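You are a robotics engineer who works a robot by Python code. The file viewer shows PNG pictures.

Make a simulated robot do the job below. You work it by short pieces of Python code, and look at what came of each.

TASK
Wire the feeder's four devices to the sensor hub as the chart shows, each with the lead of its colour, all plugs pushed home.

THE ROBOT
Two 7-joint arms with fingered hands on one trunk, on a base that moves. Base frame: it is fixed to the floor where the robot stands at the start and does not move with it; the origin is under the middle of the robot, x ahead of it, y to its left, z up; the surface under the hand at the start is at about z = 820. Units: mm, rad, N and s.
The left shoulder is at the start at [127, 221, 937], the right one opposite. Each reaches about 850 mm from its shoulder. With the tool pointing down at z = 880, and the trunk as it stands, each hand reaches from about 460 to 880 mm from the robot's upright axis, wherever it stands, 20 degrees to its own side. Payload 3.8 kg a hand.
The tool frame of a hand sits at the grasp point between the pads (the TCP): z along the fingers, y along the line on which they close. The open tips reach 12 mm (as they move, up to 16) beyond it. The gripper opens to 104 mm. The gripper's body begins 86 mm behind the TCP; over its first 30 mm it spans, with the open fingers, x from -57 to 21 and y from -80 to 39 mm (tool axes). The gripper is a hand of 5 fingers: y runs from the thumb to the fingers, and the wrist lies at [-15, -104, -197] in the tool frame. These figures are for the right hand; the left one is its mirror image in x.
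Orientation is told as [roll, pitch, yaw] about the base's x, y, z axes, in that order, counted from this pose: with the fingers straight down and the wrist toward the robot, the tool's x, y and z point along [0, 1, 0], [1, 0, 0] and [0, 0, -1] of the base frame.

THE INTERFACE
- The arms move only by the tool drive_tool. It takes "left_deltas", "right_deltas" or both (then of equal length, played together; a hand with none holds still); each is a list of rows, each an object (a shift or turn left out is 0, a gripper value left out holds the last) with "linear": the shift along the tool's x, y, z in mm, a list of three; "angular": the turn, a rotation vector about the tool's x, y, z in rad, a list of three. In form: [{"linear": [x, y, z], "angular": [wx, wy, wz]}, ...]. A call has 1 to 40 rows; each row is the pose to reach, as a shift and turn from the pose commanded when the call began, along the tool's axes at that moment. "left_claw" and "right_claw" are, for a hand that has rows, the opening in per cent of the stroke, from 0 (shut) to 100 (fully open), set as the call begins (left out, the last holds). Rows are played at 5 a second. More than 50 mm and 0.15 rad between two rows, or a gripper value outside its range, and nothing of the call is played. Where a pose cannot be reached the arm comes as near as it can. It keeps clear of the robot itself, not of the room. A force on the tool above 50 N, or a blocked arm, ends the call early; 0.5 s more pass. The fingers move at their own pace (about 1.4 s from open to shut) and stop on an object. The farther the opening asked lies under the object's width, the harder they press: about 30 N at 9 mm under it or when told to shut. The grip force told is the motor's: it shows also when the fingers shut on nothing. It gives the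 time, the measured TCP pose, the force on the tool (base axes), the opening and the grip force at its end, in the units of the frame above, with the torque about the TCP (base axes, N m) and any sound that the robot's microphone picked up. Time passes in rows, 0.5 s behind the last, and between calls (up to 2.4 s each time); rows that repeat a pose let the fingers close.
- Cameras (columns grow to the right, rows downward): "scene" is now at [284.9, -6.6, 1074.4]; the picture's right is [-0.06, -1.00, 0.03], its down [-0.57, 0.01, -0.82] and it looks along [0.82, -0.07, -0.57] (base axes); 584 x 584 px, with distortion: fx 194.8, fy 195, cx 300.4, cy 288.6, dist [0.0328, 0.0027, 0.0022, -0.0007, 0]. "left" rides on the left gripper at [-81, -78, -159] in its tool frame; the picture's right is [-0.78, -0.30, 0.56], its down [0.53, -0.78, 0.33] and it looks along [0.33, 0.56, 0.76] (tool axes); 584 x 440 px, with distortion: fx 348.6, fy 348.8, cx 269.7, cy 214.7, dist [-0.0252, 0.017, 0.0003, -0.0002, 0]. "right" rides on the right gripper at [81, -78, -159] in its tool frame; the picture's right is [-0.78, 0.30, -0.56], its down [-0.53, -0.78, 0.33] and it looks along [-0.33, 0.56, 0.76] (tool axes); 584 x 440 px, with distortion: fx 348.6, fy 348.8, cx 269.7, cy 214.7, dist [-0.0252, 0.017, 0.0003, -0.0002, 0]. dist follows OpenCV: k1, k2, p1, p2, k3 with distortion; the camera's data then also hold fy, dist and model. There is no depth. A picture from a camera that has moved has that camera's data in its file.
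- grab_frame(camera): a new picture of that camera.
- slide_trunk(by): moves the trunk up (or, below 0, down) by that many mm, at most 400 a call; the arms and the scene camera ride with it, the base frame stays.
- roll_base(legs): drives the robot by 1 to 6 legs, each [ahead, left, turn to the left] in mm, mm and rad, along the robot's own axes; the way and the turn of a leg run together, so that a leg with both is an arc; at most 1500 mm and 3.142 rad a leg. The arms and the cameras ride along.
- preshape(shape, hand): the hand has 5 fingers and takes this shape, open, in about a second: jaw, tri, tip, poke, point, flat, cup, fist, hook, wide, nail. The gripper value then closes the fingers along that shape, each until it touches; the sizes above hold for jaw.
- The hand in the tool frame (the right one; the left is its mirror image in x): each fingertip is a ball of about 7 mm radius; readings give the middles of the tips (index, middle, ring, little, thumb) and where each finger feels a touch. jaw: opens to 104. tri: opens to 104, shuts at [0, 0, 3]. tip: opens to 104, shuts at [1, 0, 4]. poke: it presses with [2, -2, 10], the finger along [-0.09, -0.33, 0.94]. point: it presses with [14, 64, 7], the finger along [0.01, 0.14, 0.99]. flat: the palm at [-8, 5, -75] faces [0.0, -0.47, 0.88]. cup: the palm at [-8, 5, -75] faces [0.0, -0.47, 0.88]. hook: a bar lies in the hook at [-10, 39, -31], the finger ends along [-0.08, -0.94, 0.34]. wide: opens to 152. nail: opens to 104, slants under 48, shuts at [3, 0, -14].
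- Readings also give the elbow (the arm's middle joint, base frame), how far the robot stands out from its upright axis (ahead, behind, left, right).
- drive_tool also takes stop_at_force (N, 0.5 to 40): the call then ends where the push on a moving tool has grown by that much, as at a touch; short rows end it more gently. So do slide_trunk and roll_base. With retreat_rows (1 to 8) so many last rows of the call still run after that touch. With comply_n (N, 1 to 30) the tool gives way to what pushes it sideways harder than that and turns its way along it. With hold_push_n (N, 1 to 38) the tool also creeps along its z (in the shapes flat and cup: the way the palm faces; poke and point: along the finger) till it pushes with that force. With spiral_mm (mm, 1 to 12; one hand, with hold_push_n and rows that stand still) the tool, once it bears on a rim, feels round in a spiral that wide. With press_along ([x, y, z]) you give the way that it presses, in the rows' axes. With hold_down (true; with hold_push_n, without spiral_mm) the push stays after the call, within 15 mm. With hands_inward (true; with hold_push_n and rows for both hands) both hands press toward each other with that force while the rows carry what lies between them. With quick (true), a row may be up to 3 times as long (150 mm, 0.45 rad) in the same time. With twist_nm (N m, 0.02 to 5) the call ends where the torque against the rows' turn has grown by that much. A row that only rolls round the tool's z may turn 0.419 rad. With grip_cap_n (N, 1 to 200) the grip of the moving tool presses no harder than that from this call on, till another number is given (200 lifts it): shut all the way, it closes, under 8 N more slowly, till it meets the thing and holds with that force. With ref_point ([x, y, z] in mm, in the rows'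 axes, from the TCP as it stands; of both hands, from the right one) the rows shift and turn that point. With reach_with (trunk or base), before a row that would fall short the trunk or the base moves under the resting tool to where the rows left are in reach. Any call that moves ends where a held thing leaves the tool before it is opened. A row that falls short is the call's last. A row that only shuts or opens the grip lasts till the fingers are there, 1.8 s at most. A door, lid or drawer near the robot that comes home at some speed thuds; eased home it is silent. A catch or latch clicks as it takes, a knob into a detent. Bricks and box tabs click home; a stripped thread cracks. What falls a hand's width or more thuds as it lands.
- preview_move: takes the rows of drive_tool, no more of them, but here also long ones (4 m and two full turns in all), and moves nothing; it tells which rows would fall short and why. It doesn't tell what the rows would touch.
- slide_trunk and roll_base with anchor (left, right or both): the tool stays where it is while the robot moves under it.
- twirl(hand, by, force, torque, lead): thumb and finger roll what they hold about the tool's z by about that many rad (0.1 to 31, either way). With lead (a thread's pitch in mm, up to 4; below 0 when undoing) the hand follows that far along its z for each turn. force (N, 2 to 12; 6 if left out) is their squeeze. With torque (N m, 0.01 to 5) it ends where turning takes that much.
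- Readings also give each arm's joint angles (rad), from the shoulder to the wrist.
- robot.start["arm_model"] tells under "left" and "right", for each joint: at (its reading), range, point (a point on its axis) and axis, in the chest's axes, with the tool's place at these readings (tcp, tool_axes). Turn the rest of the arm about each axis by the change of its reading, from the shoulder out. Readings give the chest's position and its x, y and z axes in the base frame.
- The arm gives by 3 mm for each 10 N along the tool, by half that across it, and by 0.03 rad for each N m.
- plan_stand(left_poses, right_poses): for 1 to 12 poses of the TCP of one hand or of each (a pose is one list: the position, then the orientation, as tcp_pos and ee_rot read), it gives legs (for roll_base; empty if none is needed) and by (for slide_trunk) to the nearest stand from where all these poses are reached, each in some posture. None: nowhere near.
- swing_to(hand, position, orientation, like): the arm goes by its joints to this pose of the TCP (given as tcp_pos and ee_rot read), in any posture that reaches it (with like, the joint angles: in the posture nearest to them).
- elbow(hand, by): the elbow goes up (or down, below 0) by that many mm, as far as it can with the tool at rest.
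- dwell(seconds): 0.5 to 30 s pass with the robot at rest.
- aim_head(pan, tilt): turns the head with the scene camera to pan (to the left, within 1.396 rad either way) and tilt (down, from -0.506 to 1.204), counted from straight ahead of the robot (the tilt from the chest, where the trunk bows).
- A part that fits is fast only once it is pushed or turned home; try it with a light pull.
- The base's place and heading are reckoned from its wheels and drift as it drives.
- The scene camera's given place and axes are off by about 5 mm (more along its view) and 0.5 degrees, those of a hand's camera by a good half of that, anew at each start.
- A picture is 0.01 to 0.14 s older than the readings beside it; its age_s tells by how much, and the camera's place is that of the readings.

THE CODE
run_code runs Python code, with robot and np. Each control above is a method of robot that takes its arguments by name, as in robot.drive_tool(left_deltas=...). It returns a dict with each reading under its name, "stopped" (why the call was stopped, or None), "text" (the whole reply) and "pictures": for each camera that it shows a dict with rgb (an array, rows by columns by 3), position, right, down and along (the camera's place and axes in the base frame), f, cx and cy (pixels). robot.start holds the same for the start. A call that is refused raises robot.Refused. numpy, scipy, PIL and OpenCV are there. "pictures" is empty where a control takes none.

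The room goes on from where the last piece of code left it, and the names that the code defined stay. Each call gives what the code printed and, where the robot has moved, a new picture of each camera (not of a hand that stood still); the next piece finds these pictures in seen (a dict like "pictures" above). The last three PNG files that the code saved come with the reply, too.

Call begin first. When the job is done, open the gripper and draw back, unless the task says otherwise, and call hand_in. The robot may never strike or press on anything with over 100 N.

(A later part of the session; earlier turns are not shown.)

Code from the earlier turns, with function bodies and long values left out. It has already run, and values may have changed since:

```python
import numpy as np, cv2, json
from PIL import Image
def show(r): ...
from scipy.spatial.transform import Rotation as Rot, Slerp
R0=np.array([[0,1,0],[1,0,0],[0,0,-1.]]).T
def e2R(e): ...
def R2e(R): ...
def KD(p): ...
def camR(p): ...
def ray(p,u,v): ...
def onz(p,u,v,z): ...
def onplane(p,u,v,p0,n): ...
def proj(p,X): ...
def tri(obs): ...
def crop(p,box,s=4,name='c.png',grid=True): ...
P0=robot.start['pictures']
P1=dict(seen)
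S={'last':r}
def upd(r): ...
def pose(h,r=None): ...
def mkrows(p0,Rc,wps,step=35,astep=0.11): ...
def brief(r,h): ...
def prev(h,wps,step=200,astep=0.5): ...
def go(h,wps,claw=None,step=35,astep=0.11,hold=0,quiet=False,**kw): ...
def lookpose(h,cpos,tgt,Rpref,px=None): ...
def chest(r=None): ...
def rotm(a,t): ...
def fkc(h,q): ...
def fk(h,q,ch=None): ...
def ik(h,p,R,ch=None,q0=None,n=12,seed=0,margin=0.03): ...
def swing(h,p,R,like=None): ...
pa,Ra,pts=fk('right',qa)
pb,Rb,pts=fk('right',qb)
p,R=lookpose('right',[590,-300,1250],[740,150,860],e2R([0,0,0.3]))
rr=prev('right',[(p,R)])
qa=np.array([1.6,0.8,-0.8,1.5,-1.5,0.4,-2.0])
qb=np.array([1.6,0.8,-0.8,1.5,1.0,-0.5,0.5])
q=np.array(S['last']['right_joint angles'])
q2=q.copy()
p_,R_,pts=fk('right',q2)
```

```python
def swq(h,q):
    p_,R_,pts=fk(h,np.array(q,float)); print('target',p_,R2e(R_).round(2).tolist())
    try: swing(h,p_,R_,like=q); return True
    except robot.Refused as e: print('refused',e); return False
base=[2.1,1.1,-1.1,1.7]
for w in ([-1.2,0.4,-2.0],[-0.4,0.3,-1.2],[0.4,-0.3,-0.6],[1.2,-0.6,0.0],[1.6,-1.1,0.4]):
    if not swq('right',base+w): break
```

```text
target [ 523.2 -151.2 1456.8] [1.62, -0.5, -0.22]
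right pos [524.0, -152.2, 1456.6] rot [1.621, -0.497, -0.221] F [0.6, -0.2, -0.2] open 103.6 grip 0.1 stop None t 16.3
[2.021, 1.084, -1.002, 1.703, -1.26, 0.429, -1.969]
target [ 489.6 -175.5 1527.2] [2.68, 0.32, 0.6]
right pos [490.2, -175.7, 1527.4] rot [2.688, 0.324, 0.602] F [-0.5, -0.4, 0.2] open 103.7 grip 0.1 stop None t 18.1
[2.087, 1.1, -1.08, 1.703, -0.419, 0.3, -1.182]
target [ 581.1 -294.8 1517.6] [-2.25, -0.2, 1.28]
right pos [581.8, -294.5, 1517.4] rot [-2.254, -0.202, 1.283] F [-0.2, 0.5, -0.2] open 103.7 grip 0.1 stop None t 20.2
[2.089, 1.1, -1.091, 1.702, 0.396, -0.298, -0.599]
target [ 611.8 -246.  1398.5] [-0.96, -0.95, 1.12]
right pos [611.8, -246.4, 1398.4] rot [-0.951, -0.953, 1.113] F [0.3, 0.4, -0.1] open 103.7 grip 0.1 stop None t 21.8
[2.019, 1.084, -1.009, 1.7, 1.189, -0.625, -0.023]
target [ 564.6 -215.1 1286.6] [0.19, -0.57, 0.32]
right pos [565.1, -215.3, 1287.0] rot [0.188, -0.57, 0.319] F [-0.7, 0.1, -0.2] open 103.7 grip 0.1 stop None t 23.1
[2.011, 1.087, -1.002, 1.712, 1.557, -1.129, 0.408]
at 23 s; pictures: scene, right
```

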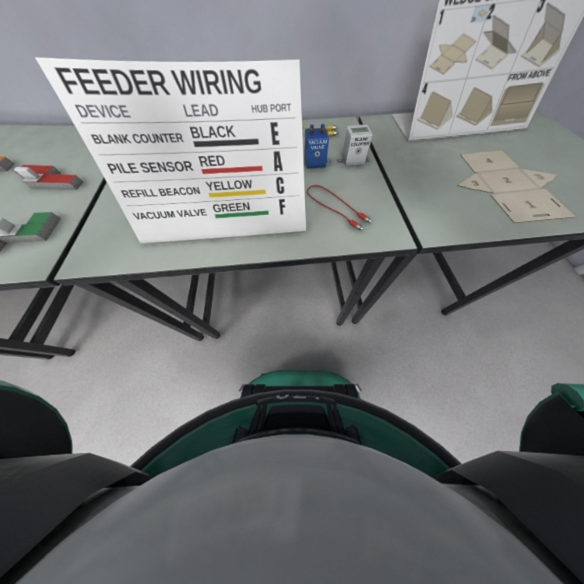

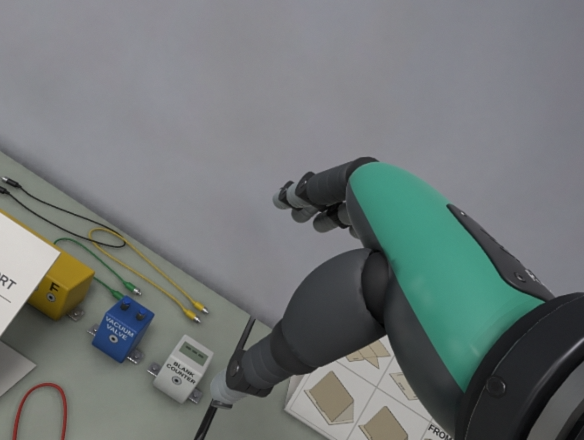

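```python
p,R=lookpose('right',[620,-300,1200],[720,150,880],e2R([0,0,0.3]),px=(150,170))
print(p,R2e(R).round(2).tolist())
rr=prev('right',[(p,R)])
if 'fall short' not in rr['text']:
    go('right',[(p,R)])
V1=robot.grab_frame(camera='right')['pictures']['right']
crop(V1,(0,0,340,400),3,'a.png')
```

```text
[ 685.4 -207.1 1041.2] [0.65, -0.19, 0.67]
every row is in reach
right fingertips at the last pose, as now bent (base frame): [[725.0, -165.0, 1053.0], [736.0, -174.0, 1042.0], [747.0, -185.0, 1035.0], [759.0, -206.0, 1041.0], [639.0, -241.0, 1028.0]]
right pos [682.7, -206.5, 1045.0] rot [0.644, -0.195, 0.666] F [0.4, -0.8, 0.3] open 103.7 grip 0.0 stop None t 25.5
   > right hand out of reach, approached as far as the arm can: row 8 (row 8: the arm is stretched; short by 5.0 mm and 0.017 rad)
   > right joints allow a turn about the tool's z of: [0.0, 0.0]
at 25 s; pictures: scene, right, a.png
```

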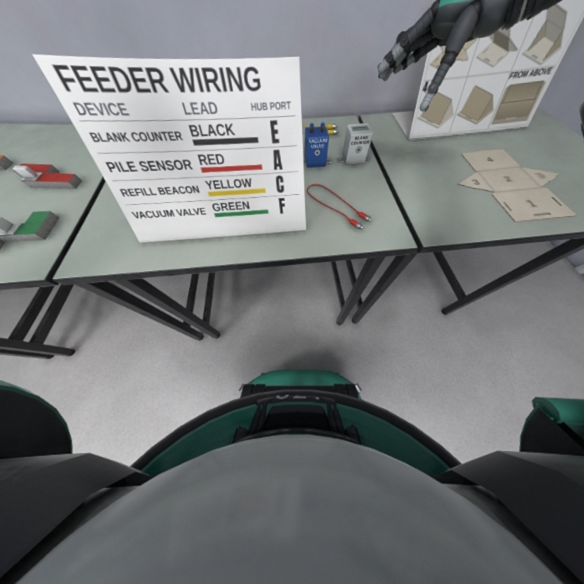

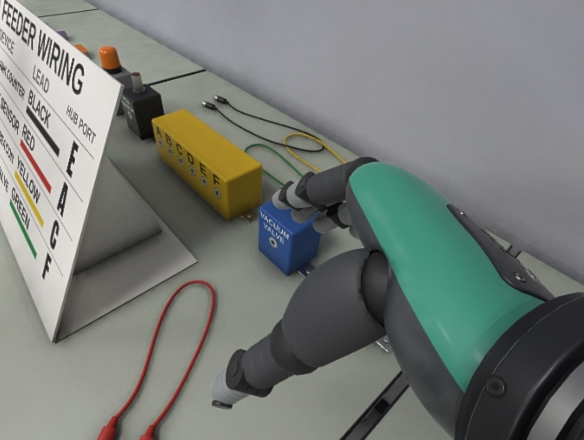

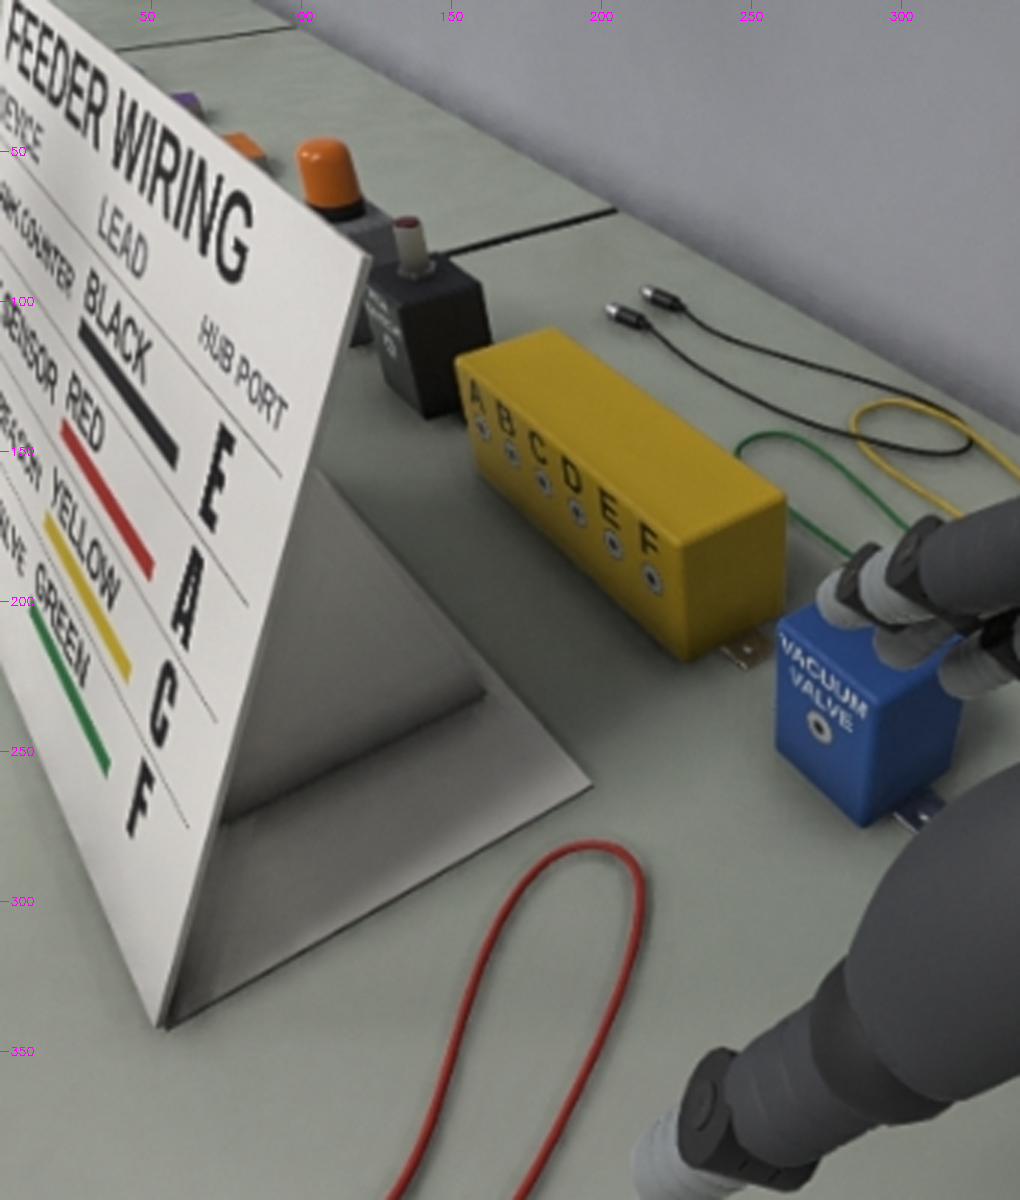

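```python
print('chart TR',tri([(P0['right'],141,7),(P1['right'],88,156),(V1,121,84)]))
print('chart BR',tri([(P0['right'],36,230),(P1['right'],28,275),(V1,53,341)]))
print('plate rear R',tri([(P0['right'],105,125),(P1['right'],77,196),(V1,197,261.5)]))
print('vac socket',tri([(P0['right'],172,101),(P1['right'],126,175),(V1,273,241.5)]))
print('hub top front right',tri([(P1['right'],82,141),(V1,227,179)]))
print('hub top back right',tri([(P1['right'],97,122),(V1,261,165)]))
print('hub bottom front right',onz(V1,228,220,822))
print('hub top front left',onz(V1,152,118,910))
print('gusset end',onz(V1,162,230,826))
r=upd(robot.aim_head(pan=-0.7,tilt=0.5))
Sr=r['pictures']['scene']
crop(Sr,(100,100,584,450),2,'a.png')
```

```text
chart TR (array([ 676.2,   -6.7, 1082.2]), [1.3, 0.4, 0.9])
chart BR (array([529.4, -20.1, 825.3]), [3.1, 0.5, 3.5])
plate rear R (array([716.6,  -1.2, 824. ]), [1.5, 0.9, 0.8])
vac socket (array([801.3, -59. , 866.8]), [2.9, 1.5, 1.5])
hub top front right (array([796.6,  50. , 900.7]), [0.5, 0.5])
hub top back right (array([856.5,  53.1, 900.8]), [0.0, 0.0])
hub bottom front right [794.5  49.7 822. ]
hub top front left [767.4 254.1 910. ]
gusset end [699.7  79.9 826. ]
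Traceback (most recent call last):
  File "code15", line 12, in <module>
    Sr=r['pictures']['scene']
       ~~~~~~~~~~~~~^^^^^^^^^
KeyError: 'scene'
at 27 s; pictures: scene
```

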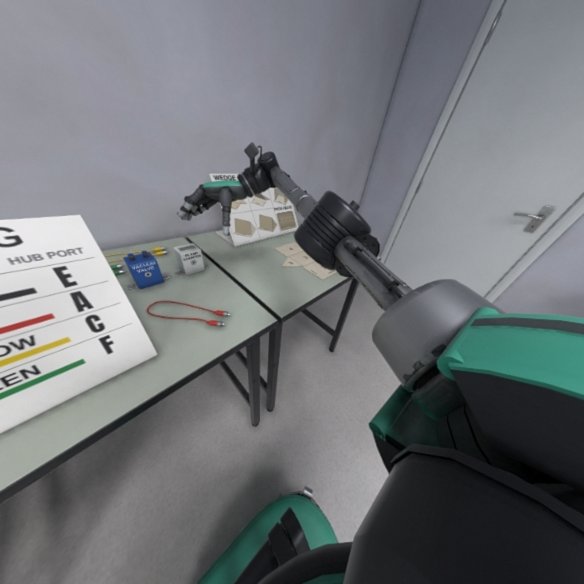

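```python
go('right',[([600,-240,1150],e2R([0.3,-0.3,0.4])),([500,-150,1330],e2R([0.0,-0.5,0.2]))])
def grab(c): return robot.grab_frame(camera=c)['pictures'][c]
upd(robot.aim_head(pan=-0.6,tilt=0.5)); Sr=grab('scene')
upd(robot.aim_head(pan=0.7,tilt=0.5)); Sl=grab('scene')
upd(robot.aim_head(pan=0.0,tilt=0.6)); Sm=grab('scene')
crop(Sr,(0,100,584,584),2,'a.png');crop(Sl,(0,100,584,584),2,'b.png')
print(S['last']['stands out'])
```

```text
right pos [499.7, -147.7, 1330.8] rot [0.002, -0.491, 0.197] F [-0.1, -0.1, -1.0] open 103.7 grip 0.1 stop None t 30.2
   > right joints allow a turn about the tool's z of: [1.92, -1.92]
[568.0, 316.0, 499.0, 499.0]
at 35 s; pictures: scene, right, a.png, b.png
```

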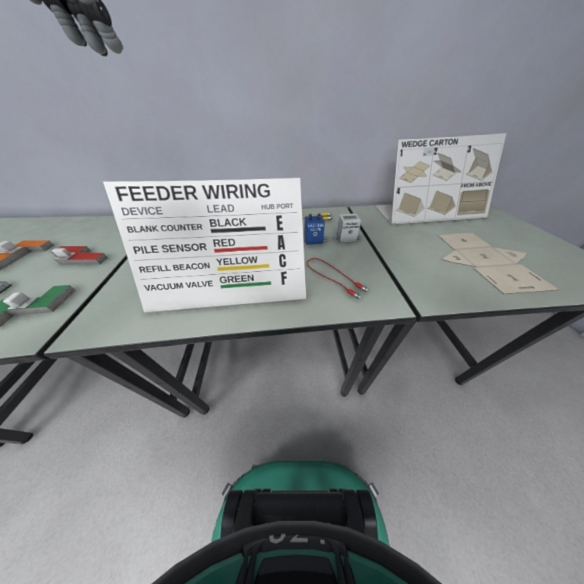

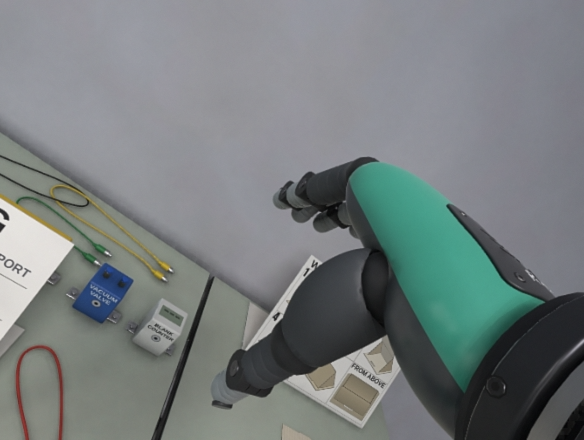

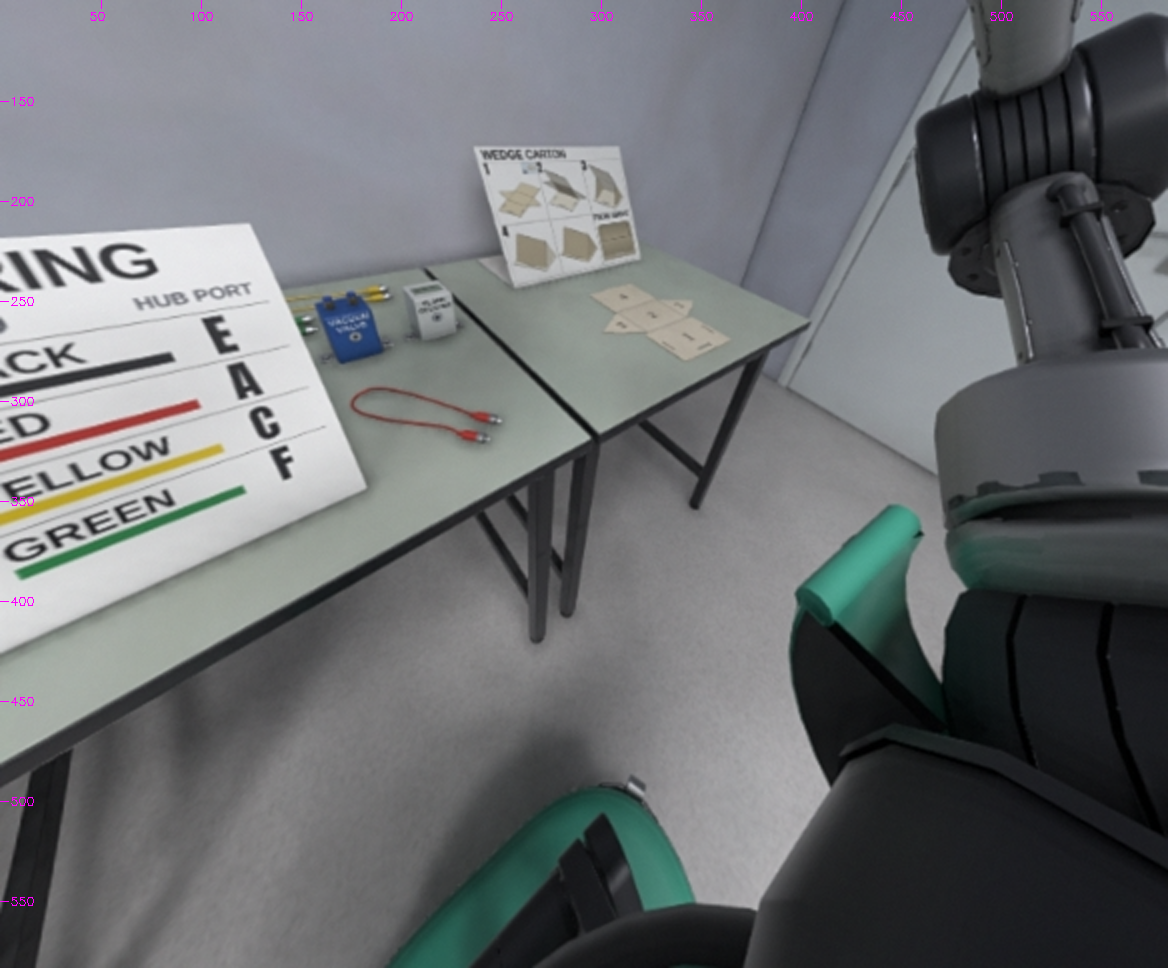

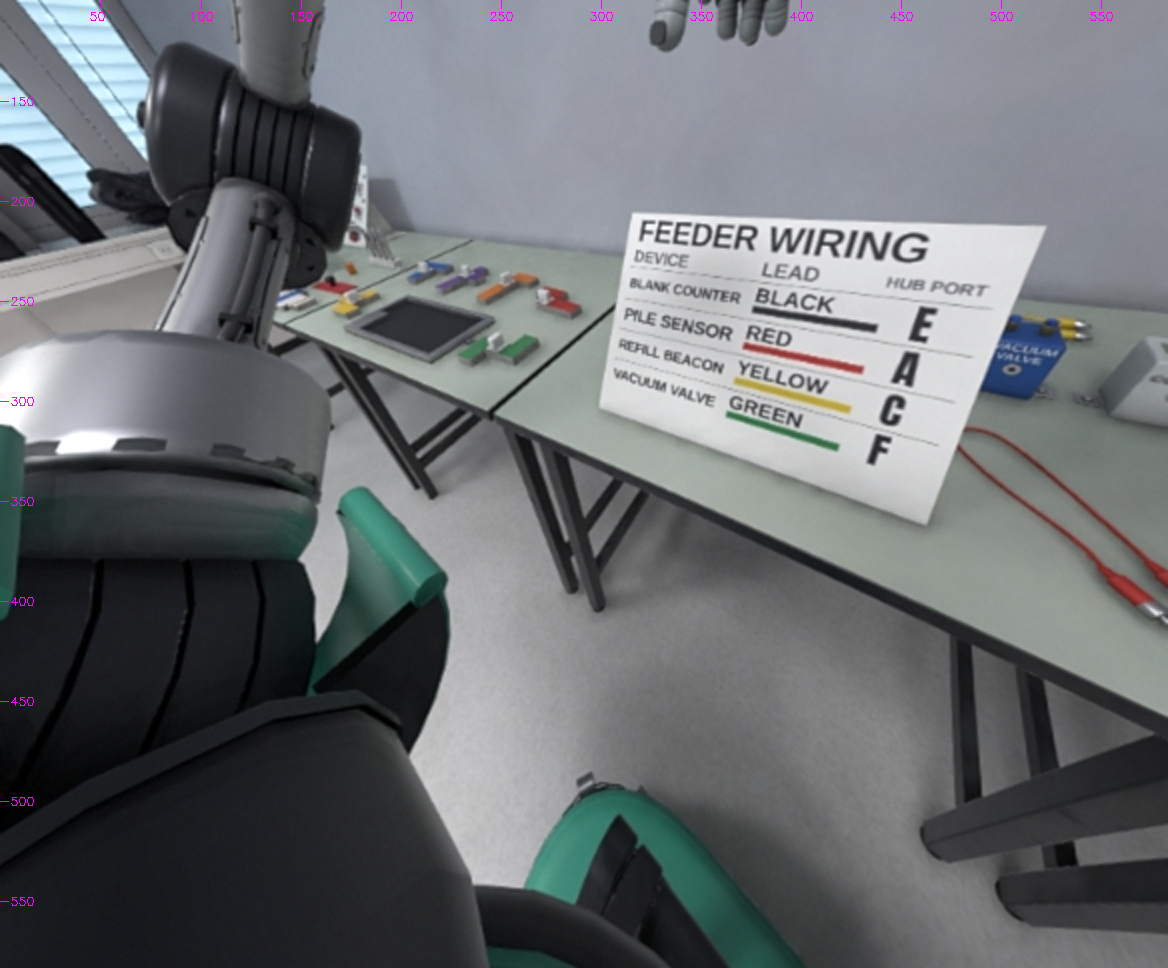

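```python
def ortho(p,xr,yr,z,res=2.0,name=None,T=None,gs=100):
    xs=np.arange(xr[1],xr[0],-res); ys=np.arange(yr[1],yr[0],-res)
    Y,X=np.meshgrid(ys,xs); P=np.stack([X.ravel(),Y.ravel(),np.full(X.size,z,float)],1)
    if T is not None: P=P@T[1].T+T[0]
    Xc=(P-np.array(p['position']))@camR(p); K,D=KD(p)
    x=Xc[:,0]/Xc[:,2];y=Xc[:,1]/Xc[:,2];r2=x*x+y*y;k=1+D[0]*r2+D[1]*r2*r2
    u=K[0,0]*(x*k+2*D[2]*x*y+D[3]*(r2+2*x*x))+K[0,2]; v=K[1,1]*(y*k+D[2]*(r2+2*y*y)+2*D[3]*x*y)+K[1,2]
    u[Xc[:,2]<=0]=-100
    im=cv2.remap(np.ascontiguousarray(p['rgb']),u.reshape(X.shape).astype('f4'),v.reshape(X.shape).astype('f4'),cv2.INTER_CUBIC)
    for xx in np.arange(np.ceil(xr[0]/gs)*gs,xr[1],gs):
        i=int(round((xr[1]-xx)/res)); cv2.putText(im,str(int(xx)),(2,i+4),0,0.4,(255,0,255),1)
        for yy in np.arange(np.ceil(yr[0]/gs)*gs,yr[1],gs):
            j=int(round((yr[1]-yy)/res)); cv2.drawMarker(im,(j,i),(255,0,255),cv2.MARKER_CROSS,5,1)
    for yy in np.arange(np.ceil(yr[0]/gs)*gs,yr[1],gs):
        j=int(round((yr[1]-yy)/res)); cv2.putText(im,str(int(yy)),(j-14,12),0,0.4,(255,0,255),1)
    if name: Image.fromarray(im).save(name)
    return im
ortho(Sr,(300,1300),(-1500,100),822,1.5,'a.png');ortho(Sl,(100,1200),(0,1700),822,1.5,'b.png');ortho(P1['scene'],(200,1300),(-1400,1400),822,2.2,'c.png',gs=200);
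```

```text
at 35 s; pictures: a.png, b.png, c.png
```

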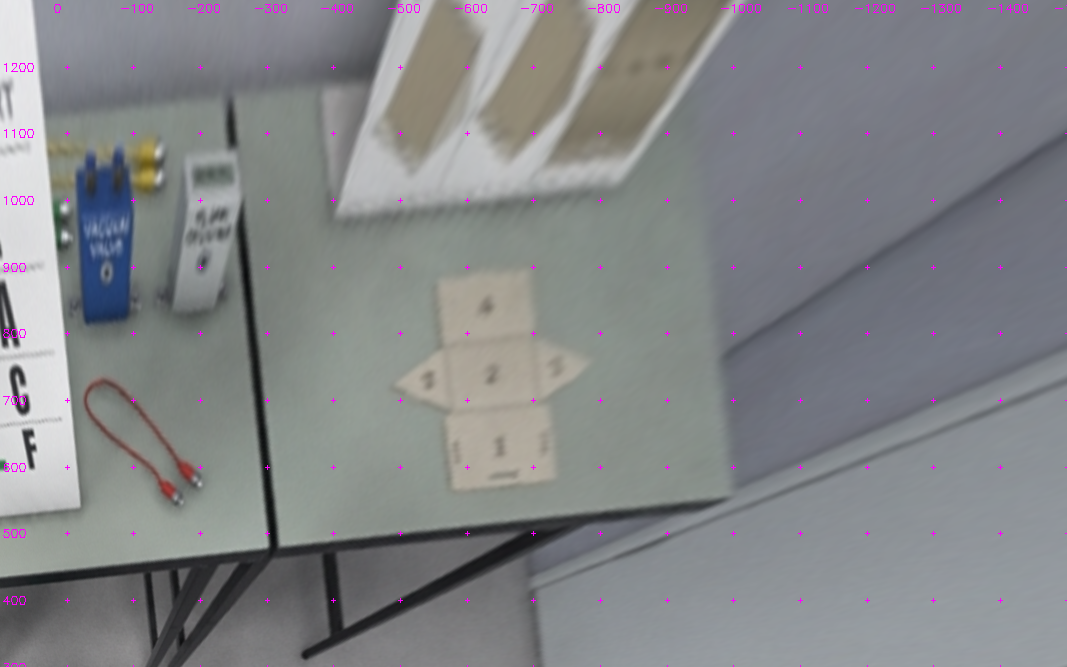

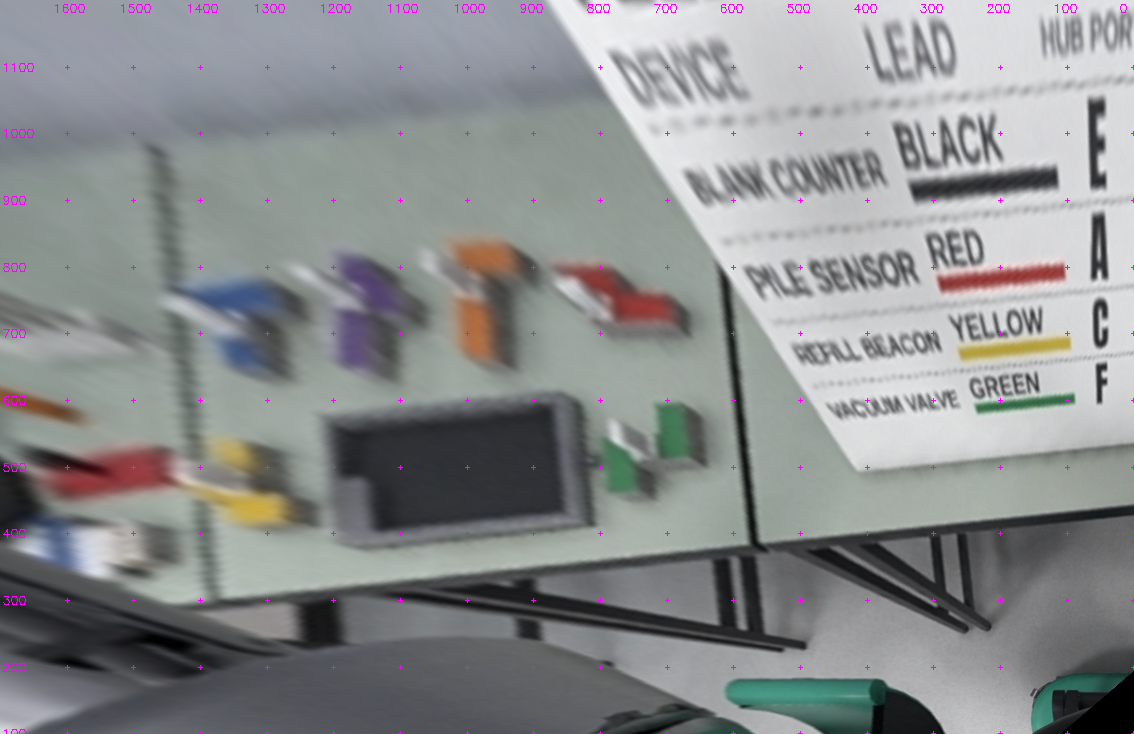

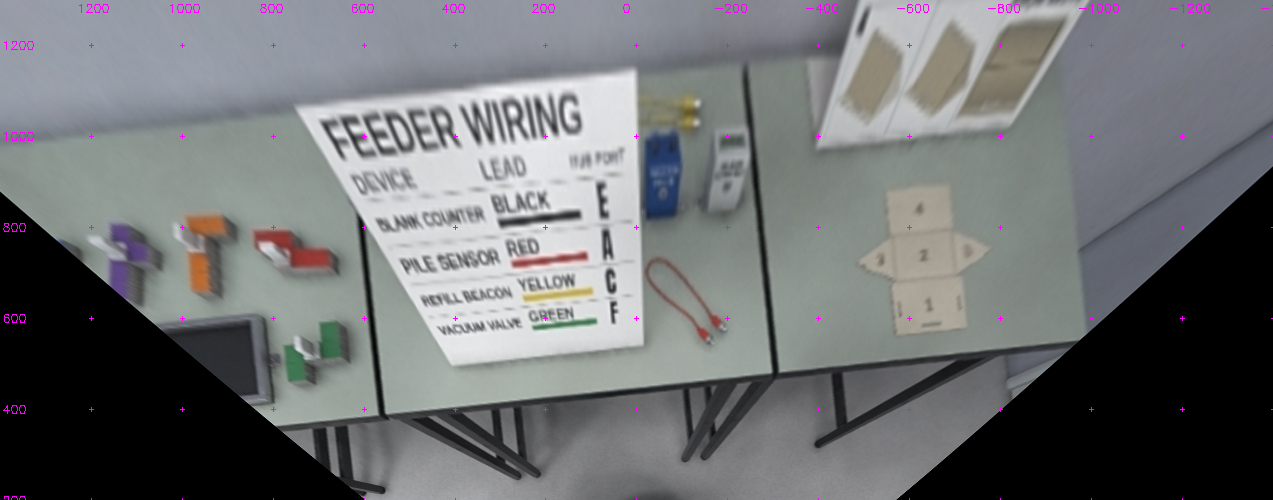

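```python
import time
TH=np.radians(6.2); TO=np.array([474,-304,0.]); TR=Rot.from_euler('z',TH).as_matrix()
def T2B(p): return TO+TR@np.array(p,float)
def B2T(p): return (np.array(p,float)-TO)@TR
def Rz(a): return Rot.from_euler('z',a).as_matrix()
def Ry(a): return Rot.from_euler('y',a).as_matrix()
def Rx(a): return Rot.from_euler('x',a).as_matrix()
for nm,px in [('base front',(300,461)),('base L',(214,520)),('base R',(386,520))]:
    print(nm,[onz(Sm,*px,z) for z in (100,250,400)])
print('legs',B2T(onz(Sm,345,396,0)),B2T(onz(Sm,363,394,0)),B2T(onz(Sm,205,412,0)),B2T(onz(Sm,186,415,0)))
print('legs',B2T(onz(Sr,268,420,0)),B2T(onz(Sr,283,407,0)),B2T(onz(Sl,299,405,0)),B2T(onz(Sl,285,395,0)))
print('chart TL',B2T(tri([(P1['left'],245,275),(Sm,103,181),(Sl,315.5,206)])[0]),'TR',B2T(tri([(P1['left'],444,123),(Sm,301,178),(Sl,522.5,212.5),(V1,121,84),(P0['right'],141,7)])[0]))
print('chart BL',B2T(tri([(P1['left'],342,356),(Sm,143,312),(Sl,299.5,303)])[0]),'BR',B2T(tri([(P1['left'],521,243),(Sm,304,299),(Sl,463,361),(V1,53,341)])[0]))
```

```text
base front [array([249.9,   1.3, 100. ]), array([239.9,   1.1, 250. ]), array([229.8,   0.9, 400. ])]
base L [array([ 99.2, 317. , 100. ]), array([109.1, 275.1, 250. ]), array([118.9, 233.1, 400. ])]
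base R [array([  98.5, -315.6,  100. ]), array([ 108.5, -273.9,  250. ]), array([ 118.5, -232.1,  400. ])]
legs [57.9 42.8  0. ] [ 57.7 -62.8   0. ] [ 68.7 816.    0. ] [ 67.7 912.1   0. ]
legs [64.2 46.9 -0. ] [ 65.3 -54.8   0. ] [ 65.7 819.1   0. ] [ 68.1 926.5   0. ]
chart TL [ 233.2  697.8 1090.7] TR [ 233.8  279.5 1084.8]
chart BL [ 80.6 693.4 841.5] BR [ 87.4 283.9 826.8]
at 35 s; pictures: none, as the robot has not moved
```

```python
def chest_at(u,v,head,tr):
    t=[-50,0,130,300,406]; x=np.interp(tr,t,[120,89,27,-22,-30]); z=np.interp(tr,t,[890,953,1106,1281,1387]); pt=np.interp(tr,t,[0.54,0.428,0.199,0.032,0])
    Rb=Rz(TH+head); return T2B([u,v,0])+Rb@np.array([x,0,z]), Rb@Ry(pt)
LEAN=np.radians(30)
def chartR(turn,side): # tool orientation on the chart's top edge
    return Rz(TH+turn)@Ry(LEAN)@Rx(side)@R0
def reach(h,poses,ch,q0,verbose=True):
    out=[]
    for p,R in poses:
        s=ik(h,p,R,ch,q0=q0,n=1)
        if not s: s=[q for q in ik(h,p,R,ch,q0=q0,n=5) if q[5]<0.2 and q[2]<0.3]
        if s: q0=s[0]; out.append(q0)
        else: out.append(None)
        if verbose: print('  ',B2T(p),None if not s else (q0.round(2).tolist(),B2T(fk(h,q0,ch)[2][3])))
    return out
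qn=np.array([1.9,0.8,-0.9,1.4,1.5,-1.5,0.5])
for tr in (200,300):
  for side in (0.0,0.35):
    ch=chest_at(-280,400,0,tr); print(tr,side)
    reach('right',[(T2B([222,487,1064]),chartR(0,side)),(T2B([200,487,1180]),chartR(0,side)),(T2B([170,200,1180]),chartR(-0.7,side)),(T2B([235,-120,1180]),chartR(-1.57,side)),(T2B([235,-120,1064]),chartR(-1.57,side))],ch,qn)
print(chartR(0,0.35)@[-15,-104,-197])
```

```text
200 0.0
   [ 222.  487. 1064.] ([1.99, 0.03, -1.64, 1.09, 1.75, -1.59, 1.06], array([  47.6,  200. , 1253.5]))
   [ 200.  487. 1180.] ([2.21, -0.03, -1.62, 0.95, 1.92, -1.74, 1.0], array([  21.3,  216.2, 1313.1]))
   [ 170.  200. 1180.] ([2.37, 0.87, -1.76, 1.66, 1.9, -1.85, 1.48], array([ -65.2,  -26. , 1298.4]))
   [ 235. -120. 1180.] ([2.28, 0.96, -1.81, 0.8, 1.51, -1.95, 1.33], array([ -70.3,  -43.5, 1272.6]))
   [ 235. -120. 1064.] ([2.01, 1.16, -1.67, 1.1, 1.47, -1.78, 1.48], array([ -97.1,  -77.5, 1214.1]))
200 0.35
   [ 222.  487. 1064.] ([1.86, 0.27, -1.5, 1.37, 1.69, -1.4, 1.3], array([  51.2,  128.2, 1221. ]))
   [ 200.  487. 1180.] ([2.09, 0.23, -1.47, 1.27, 1.88, -1.54, 1.3], array([  34.1,  139.6, 1286. ]))
   [ 170.  200. 1180.] ([2.18, 1.11, -1.49, 1.88, 1.81, -1.7, 1.72], array([ -96.8,  -69.6, 1247.7]))
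   [ 235. -120. 1180.] ([2.15, 1.27, -1.5, 1.27, 1.4, -1.81, 1.71], array([-131.4,  -91.2, 1225.2]))
   [ 235. -120. 1064.] ([1.7, 1.42, -1.29, 1.48, 1.38, -1.58, 1.79], array([-163. , -105.8, 1181.4]))
300 0.0
   [ 222.  487. 1064.] ([1.64, -0.01, -1.62, 1.0, 1.53, -1.49, 1.01], array([  29.1,  211.2, 1290.5]))
   [ 200.  487. 1180.] ([1.9, 0.01, -1.64, 1.04, 1.76, -1.6, 1.03], array([  17.3,  206.5, 1364.4]))
   [ 170.  200. 1180.] ([2.03, 0.91, -1.76, 1.74, 1.73, -1.67, 1.5], array([ -76.8,  -34.2, 1359.3]))
   [ 235. -120. 1180.] ([1.93, 1.02, -1.71, 0.89, 1.49, -1.77, 1.41], array([ -93.2,  -55.1, 1332.4]))
   [ 235. -120. 1064.] ([1.6, 1.1, -1.54, 1.01, 1.43, -1.58, 1.47], array([-103.7,  -68. , 1280.3]))
300 0.35
   [ 222.  487. 1064.] ([1.52, 0.24, -1.48, 1.27, 1.49, -1.3, 1.22], array([  27.7,  139.4, 1259.8]))
   [ 200.  487. 1180.] ([1.78, 0.26, -1.5, 1.32, 1.71, -1.41, 1.28], array([  22.4,  133.1, 1334.1]))
   [ 170.  200. 1180.] ([1.81, 1.16, -1.49, 1.96, 1.62, -1.5, 1.71], array([-121.3,  -76.4, 1312.3]))
   [ 235. -120. 1180.] ([1.73, 1.32, -1.41, 1.34, 1.39, -1.58, 1.76], array([-162.5,  -96.5, 1297.6]))
   [ 235. -120. 1064.] ([1.26, 1.36, -1.19, 1.41, 1.33, -1.34, 1.81], array([-175.3, -100.8, 1260.9]))
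[  8.7 -81.2 207.8]
at 35 s; pictures: none, as the robot has not moved
```

```python
def base(): return np.array(S['last']['robot x, y, heading'],float)
def baseT():
    b=base(); return np.r_[B2T([b[0],b[1],0])[:2],b[2]-TH]
def roll_to(u,v,head=0,**kw):
    b=base(); t=T2B([u,v,0]); d=Rz(-b[2])@(t-[b[0],b[1],0])
    r=upd(robot.roll_base(legs=[[float(d[0]),float(d[1]),float(TH+head-b[2])]],**kw)); print('base',baseT(),round(baseT()[2],3),r['stopped'],r['stands out']); return r
upd(robot.slide_trunk(by=150))
roll_to(-280,390)
upd(robot.aim_head(pan=0,tilt=0.7)); show(S['last'])
```

```text
base [-282.6  396.9    0. ] 0.003 None [568.0, 339.0, 483.0, 455.0]
clock 40.6 | stopped None | left_tcp_pos [550.2, 296.4, 1408.4] | left_ee_rot [0.0, 0.005, 0.111] | left_wrist_force [-0.1, 0.8, -0.2] | left_opening 103.5 | left_gripper_force 0.1 | right_tcp_pos [660.6, -32.1, 1480.7] | right_ee_rot [-0.001, -0.495, 0.311] | right_wrist_force [0.5, -0.2, 0.2] | right_opening 103.7 | right_gripper_force 0.1 | robot x, y, heading [150.0, 60.0, 0.111] | chest position [127.5, 59.3, 1264.5] | trunk travel left (down, up) [-335.0, 122.0] | head pan, tilt [0.0, 0.7] |
at 41 s; pictures: scene, right, left
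```

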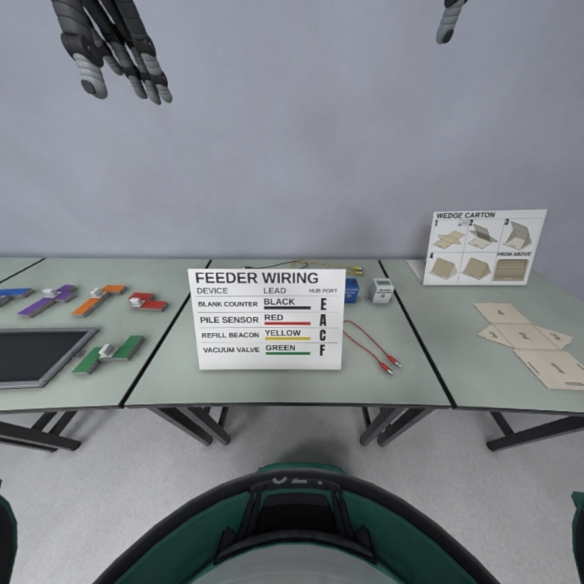

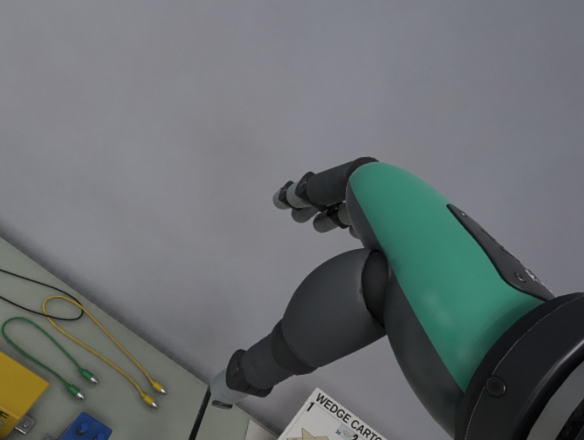

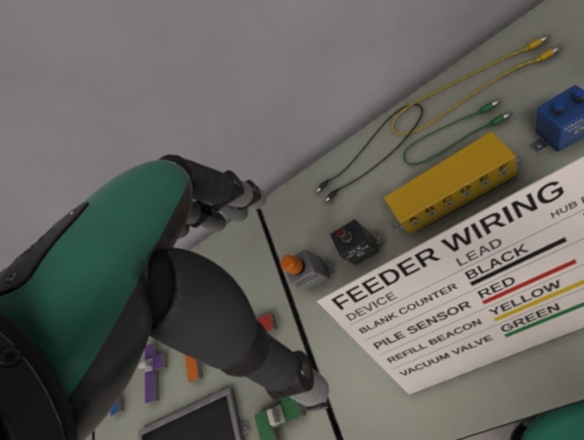

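```python
H0=dict(seen)
crop(H0['left'],(250,20,584,420),3,'a.png')
go('left',[(T2B([130,850,1330]),Rz(TH-0.1)@Ry(-0.2)@R0)])
H1=grab('left')
Rg=chartR(0,0.0)
pg=T2B([233,480,1084])
wp=[(T2B([230,330,1350]),Rz(TH)@R0),(pg-Rg[:,2]*110,Rg)]
rr=prev('right',wp)
if 'fall short' not in rr['text']: go('right',wp)
```

```text
left pos [510.7, 557.2, 1331.0] rot [0.001, -0.2, 0.01] F [0.7, -0.4, 0.4] open 103.5 grip 0.0 stop None t 42.7
   > left joints allow a turn about the tool's z of: [1.396, -1.222]
right hand would fall short: row 4 (row 4: the arm is stretched; short by 27.0 mm and 0.052 rad; no clear posture reaches the last pose from here; it does with the base 100.0 mm ahead and 0.0 to the left; it does with the tool turned by [0.367, -0.332, -0.192] rad about the base axes; with reach_with the robot looks for a place from which the rows are in reach)
right fingertips at the last pose, as now bent (base frame): [[757.0, 214.0, 1146.0], [760.0, 197.0, 1145.0], [764.0, 180.0, 1148.0], [773.0, 166.0, 1166.0], [658.0, 197.0, 1206.0]]
at 43 s; pictures: scene, left, a.png
```

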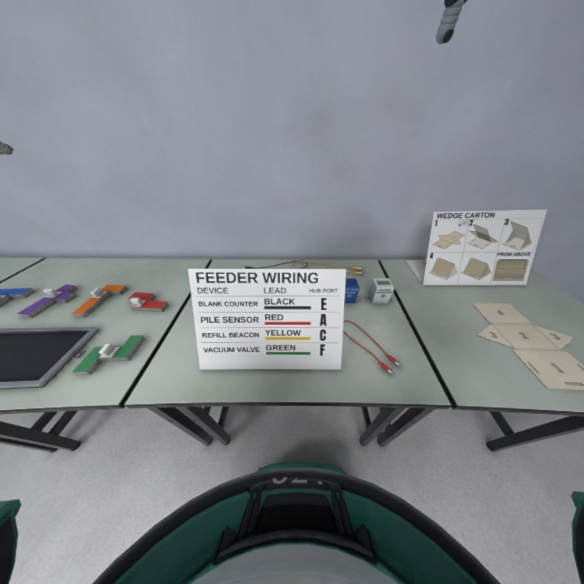

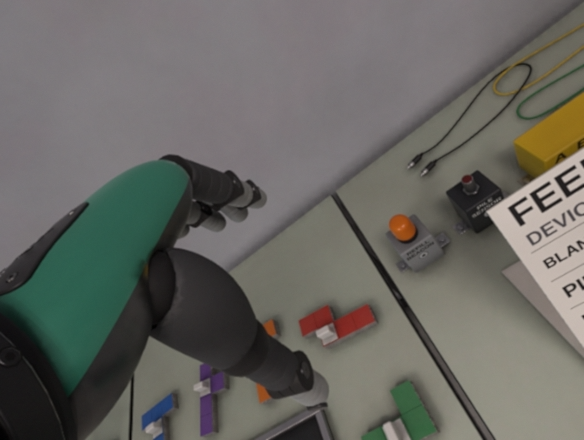

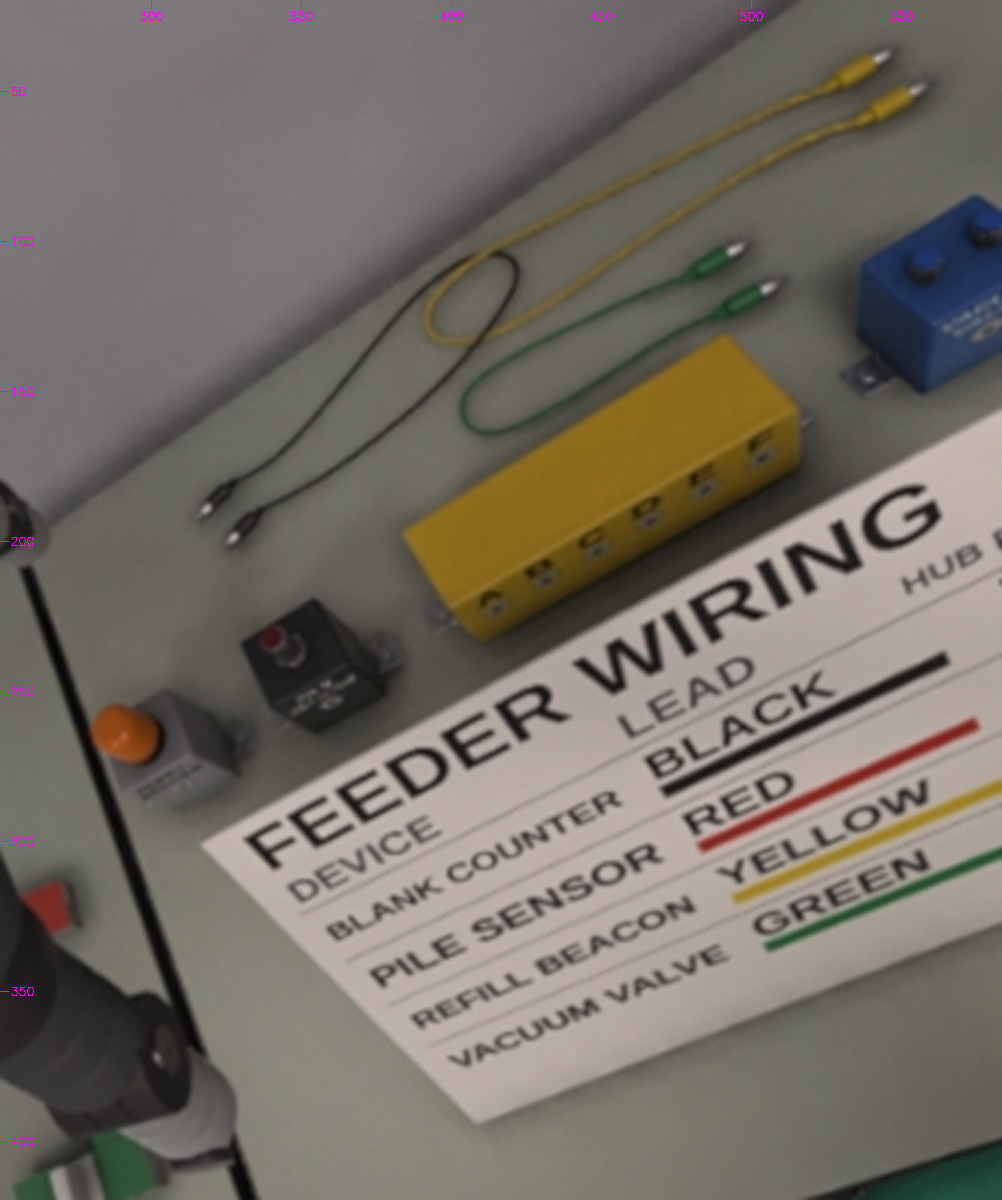

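```python
p,R=lookpose('left',T2B([-20,900,1200]),T2B([-60,400,820]),Rz(TH-0.9)@R0,px=(400,200))
print(B2T(p),R2e(R).round(2).tolist())
rr=prev('left',[(p,R)])
print([q.round(2).tolist() for q in ik('left',p,R)])
```

```text
[  35.4  778.5 1056.4] [-0.51, -0.33, -0.99]
every row is in reach
left fingertips at the last pose, as now bent (base frame): [[452.0, 423.0, 1075.0], [466.0, 427.0, 1067.0], [481.0, 434.0, 1063.0], [497.0, 451.0, 1071.0], [396.0, 518.0, 1035.0]]
[[0.29, 1.67, -0.58, 1.56, -0.37, 1.46, 1.81], [1.09, 1.62, -1.31, 1.56, 2.69, -1.49, -1.27], [-0.19, 1.23, 0.31, 1.56, 2.33, -1.68, -1.01], [2.23, 0.35, 2.38, 1.56, -2.16, -1.81, -2.34], [-0.5, 2.28, -0.42, 1.56, -2.78, -1.46, -1.91]]
at 43 s; pictures: scene
```

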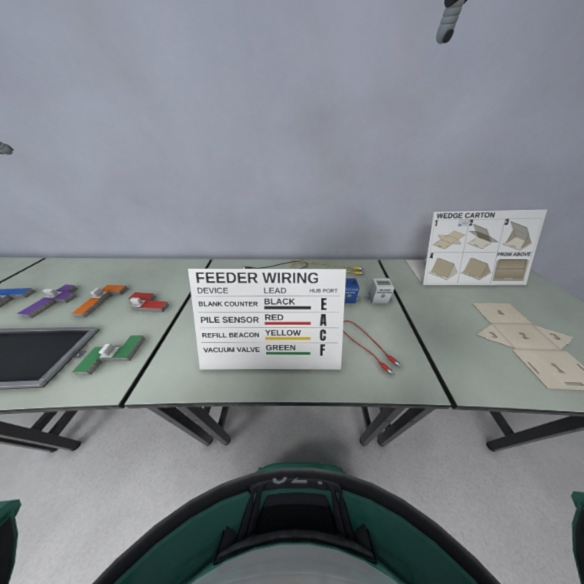

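```python
go('left',[(p+[0,30,40],R)])
B1=grab('left')
def draw(p,polys,name,s=2):
    im=cv2.resize(np.ascontiguousarray(p['rgb']),None,fx=s,fy=s,interpolation=cv2.INTER_CUBIC)
    for pl in polys:
        pl=np.atleast_2d(pl); uv=np.atleast_2d(proj(p,pl)); uv=((uv+.5)*s).astype(int)
        if len(pl)==1: cv2.drawMarker(im,tuple(int(a) for a in uv[0]),(255,0,255),cv2.MARKER_CROSS,9,1)
        else: cv2.polylines(im,[uv],False,(255,0,255),1)
    Image.fromarray(im).save(name)
b=baseT()
draw(B1,[[T2B([b[0]+dx,b[1]+100,z]) for z in np.arange(300,1300,50)] for dx in (0,100,200)]+[[T2B([b[0]+dx,b[1]+100,z]) for dx in (0,100,200,300)] for z in (400,600,800,1000)],'a.png')
```

```text
left pos [427.3, 502.3, 1096.4] rot [-0.51, -0.333, -0.987] F [-0.4, -0.1, 1.0] open 103.5 grip 0.1 stop None t 45.7
   > left joints allow a turn about the tool's z of: [0.698, -2.618]
at 46 s; pictures: scene, left, a.png
```

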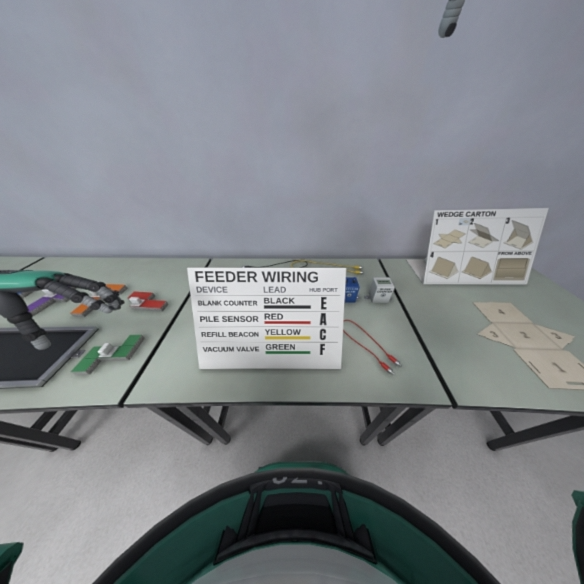

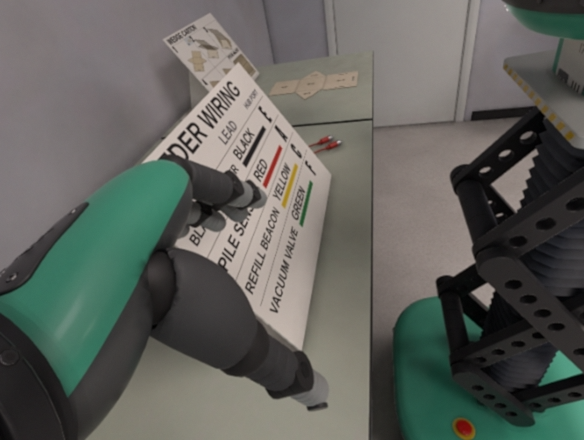

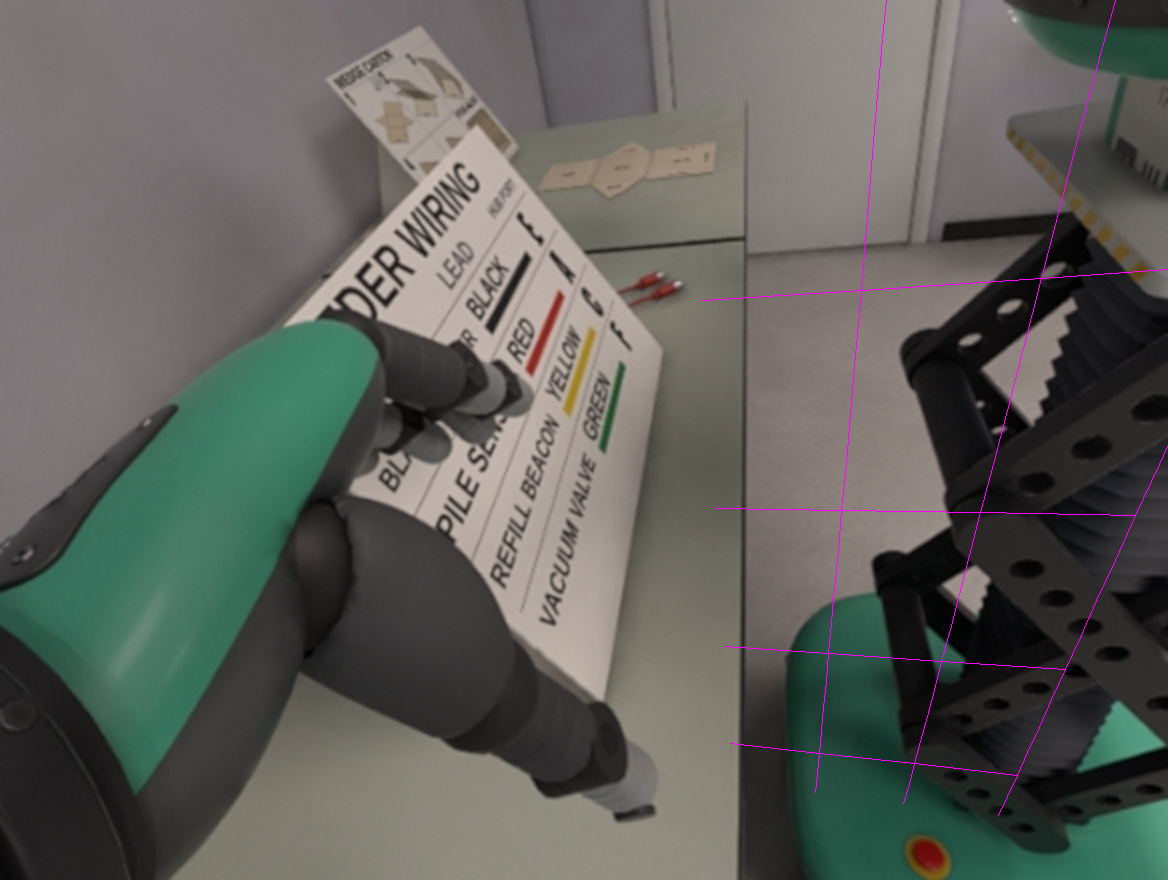

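```python
go('left',[(T2B([40,860,1250]),Rz(TH-0.3)@Ry(-0.2)@R0)])
roll_to(-218,420)
Rg=chartR(0,0.0)
pg=T2B([233,480,1084])
wp=[(T2B([260,330,1350]),Rz(TH)@R0),(pg-Rg[:,2]*110,Rg)]
rr=prev('right',wp)
if 'fall short' not in rr['text']: go('right',wp)
```

```text
left pos [421.1, 556.4, 1250.7] rot [-0.001, -0.2, -0.189] F [-0.8, 0.6, -0.1] open 103.5 grip 0.0 stop None t 48.1
   > left joints allow a turn about the tool's z of: [1.396, -3.491]
base [-222.8  421.2   -0. ] -0.0 None [571.0, 378.0, 565.0, 452.0]
every row is in reach
right fingertips at the last pose, as now bent (base frame): [[755.0, 215.0, 1148.0], [757.0, 198.0, 1147.0], [761.0, 182.0, 1150.0], [770.0, 168.0, 1168.0], [655.0, 198.0, 1207.0]]
right pos [706.4, 204.6, 1180.3] rot [0.005, 0.527, 0.112] F [0.2, 1.0, -0.2] open 103.7 grip 0.0 stop None t 52.6
   > right joints allow a turn about the tool's z of: [0.698, -1.396]
at 53 s; pictures: scene, right, left
```

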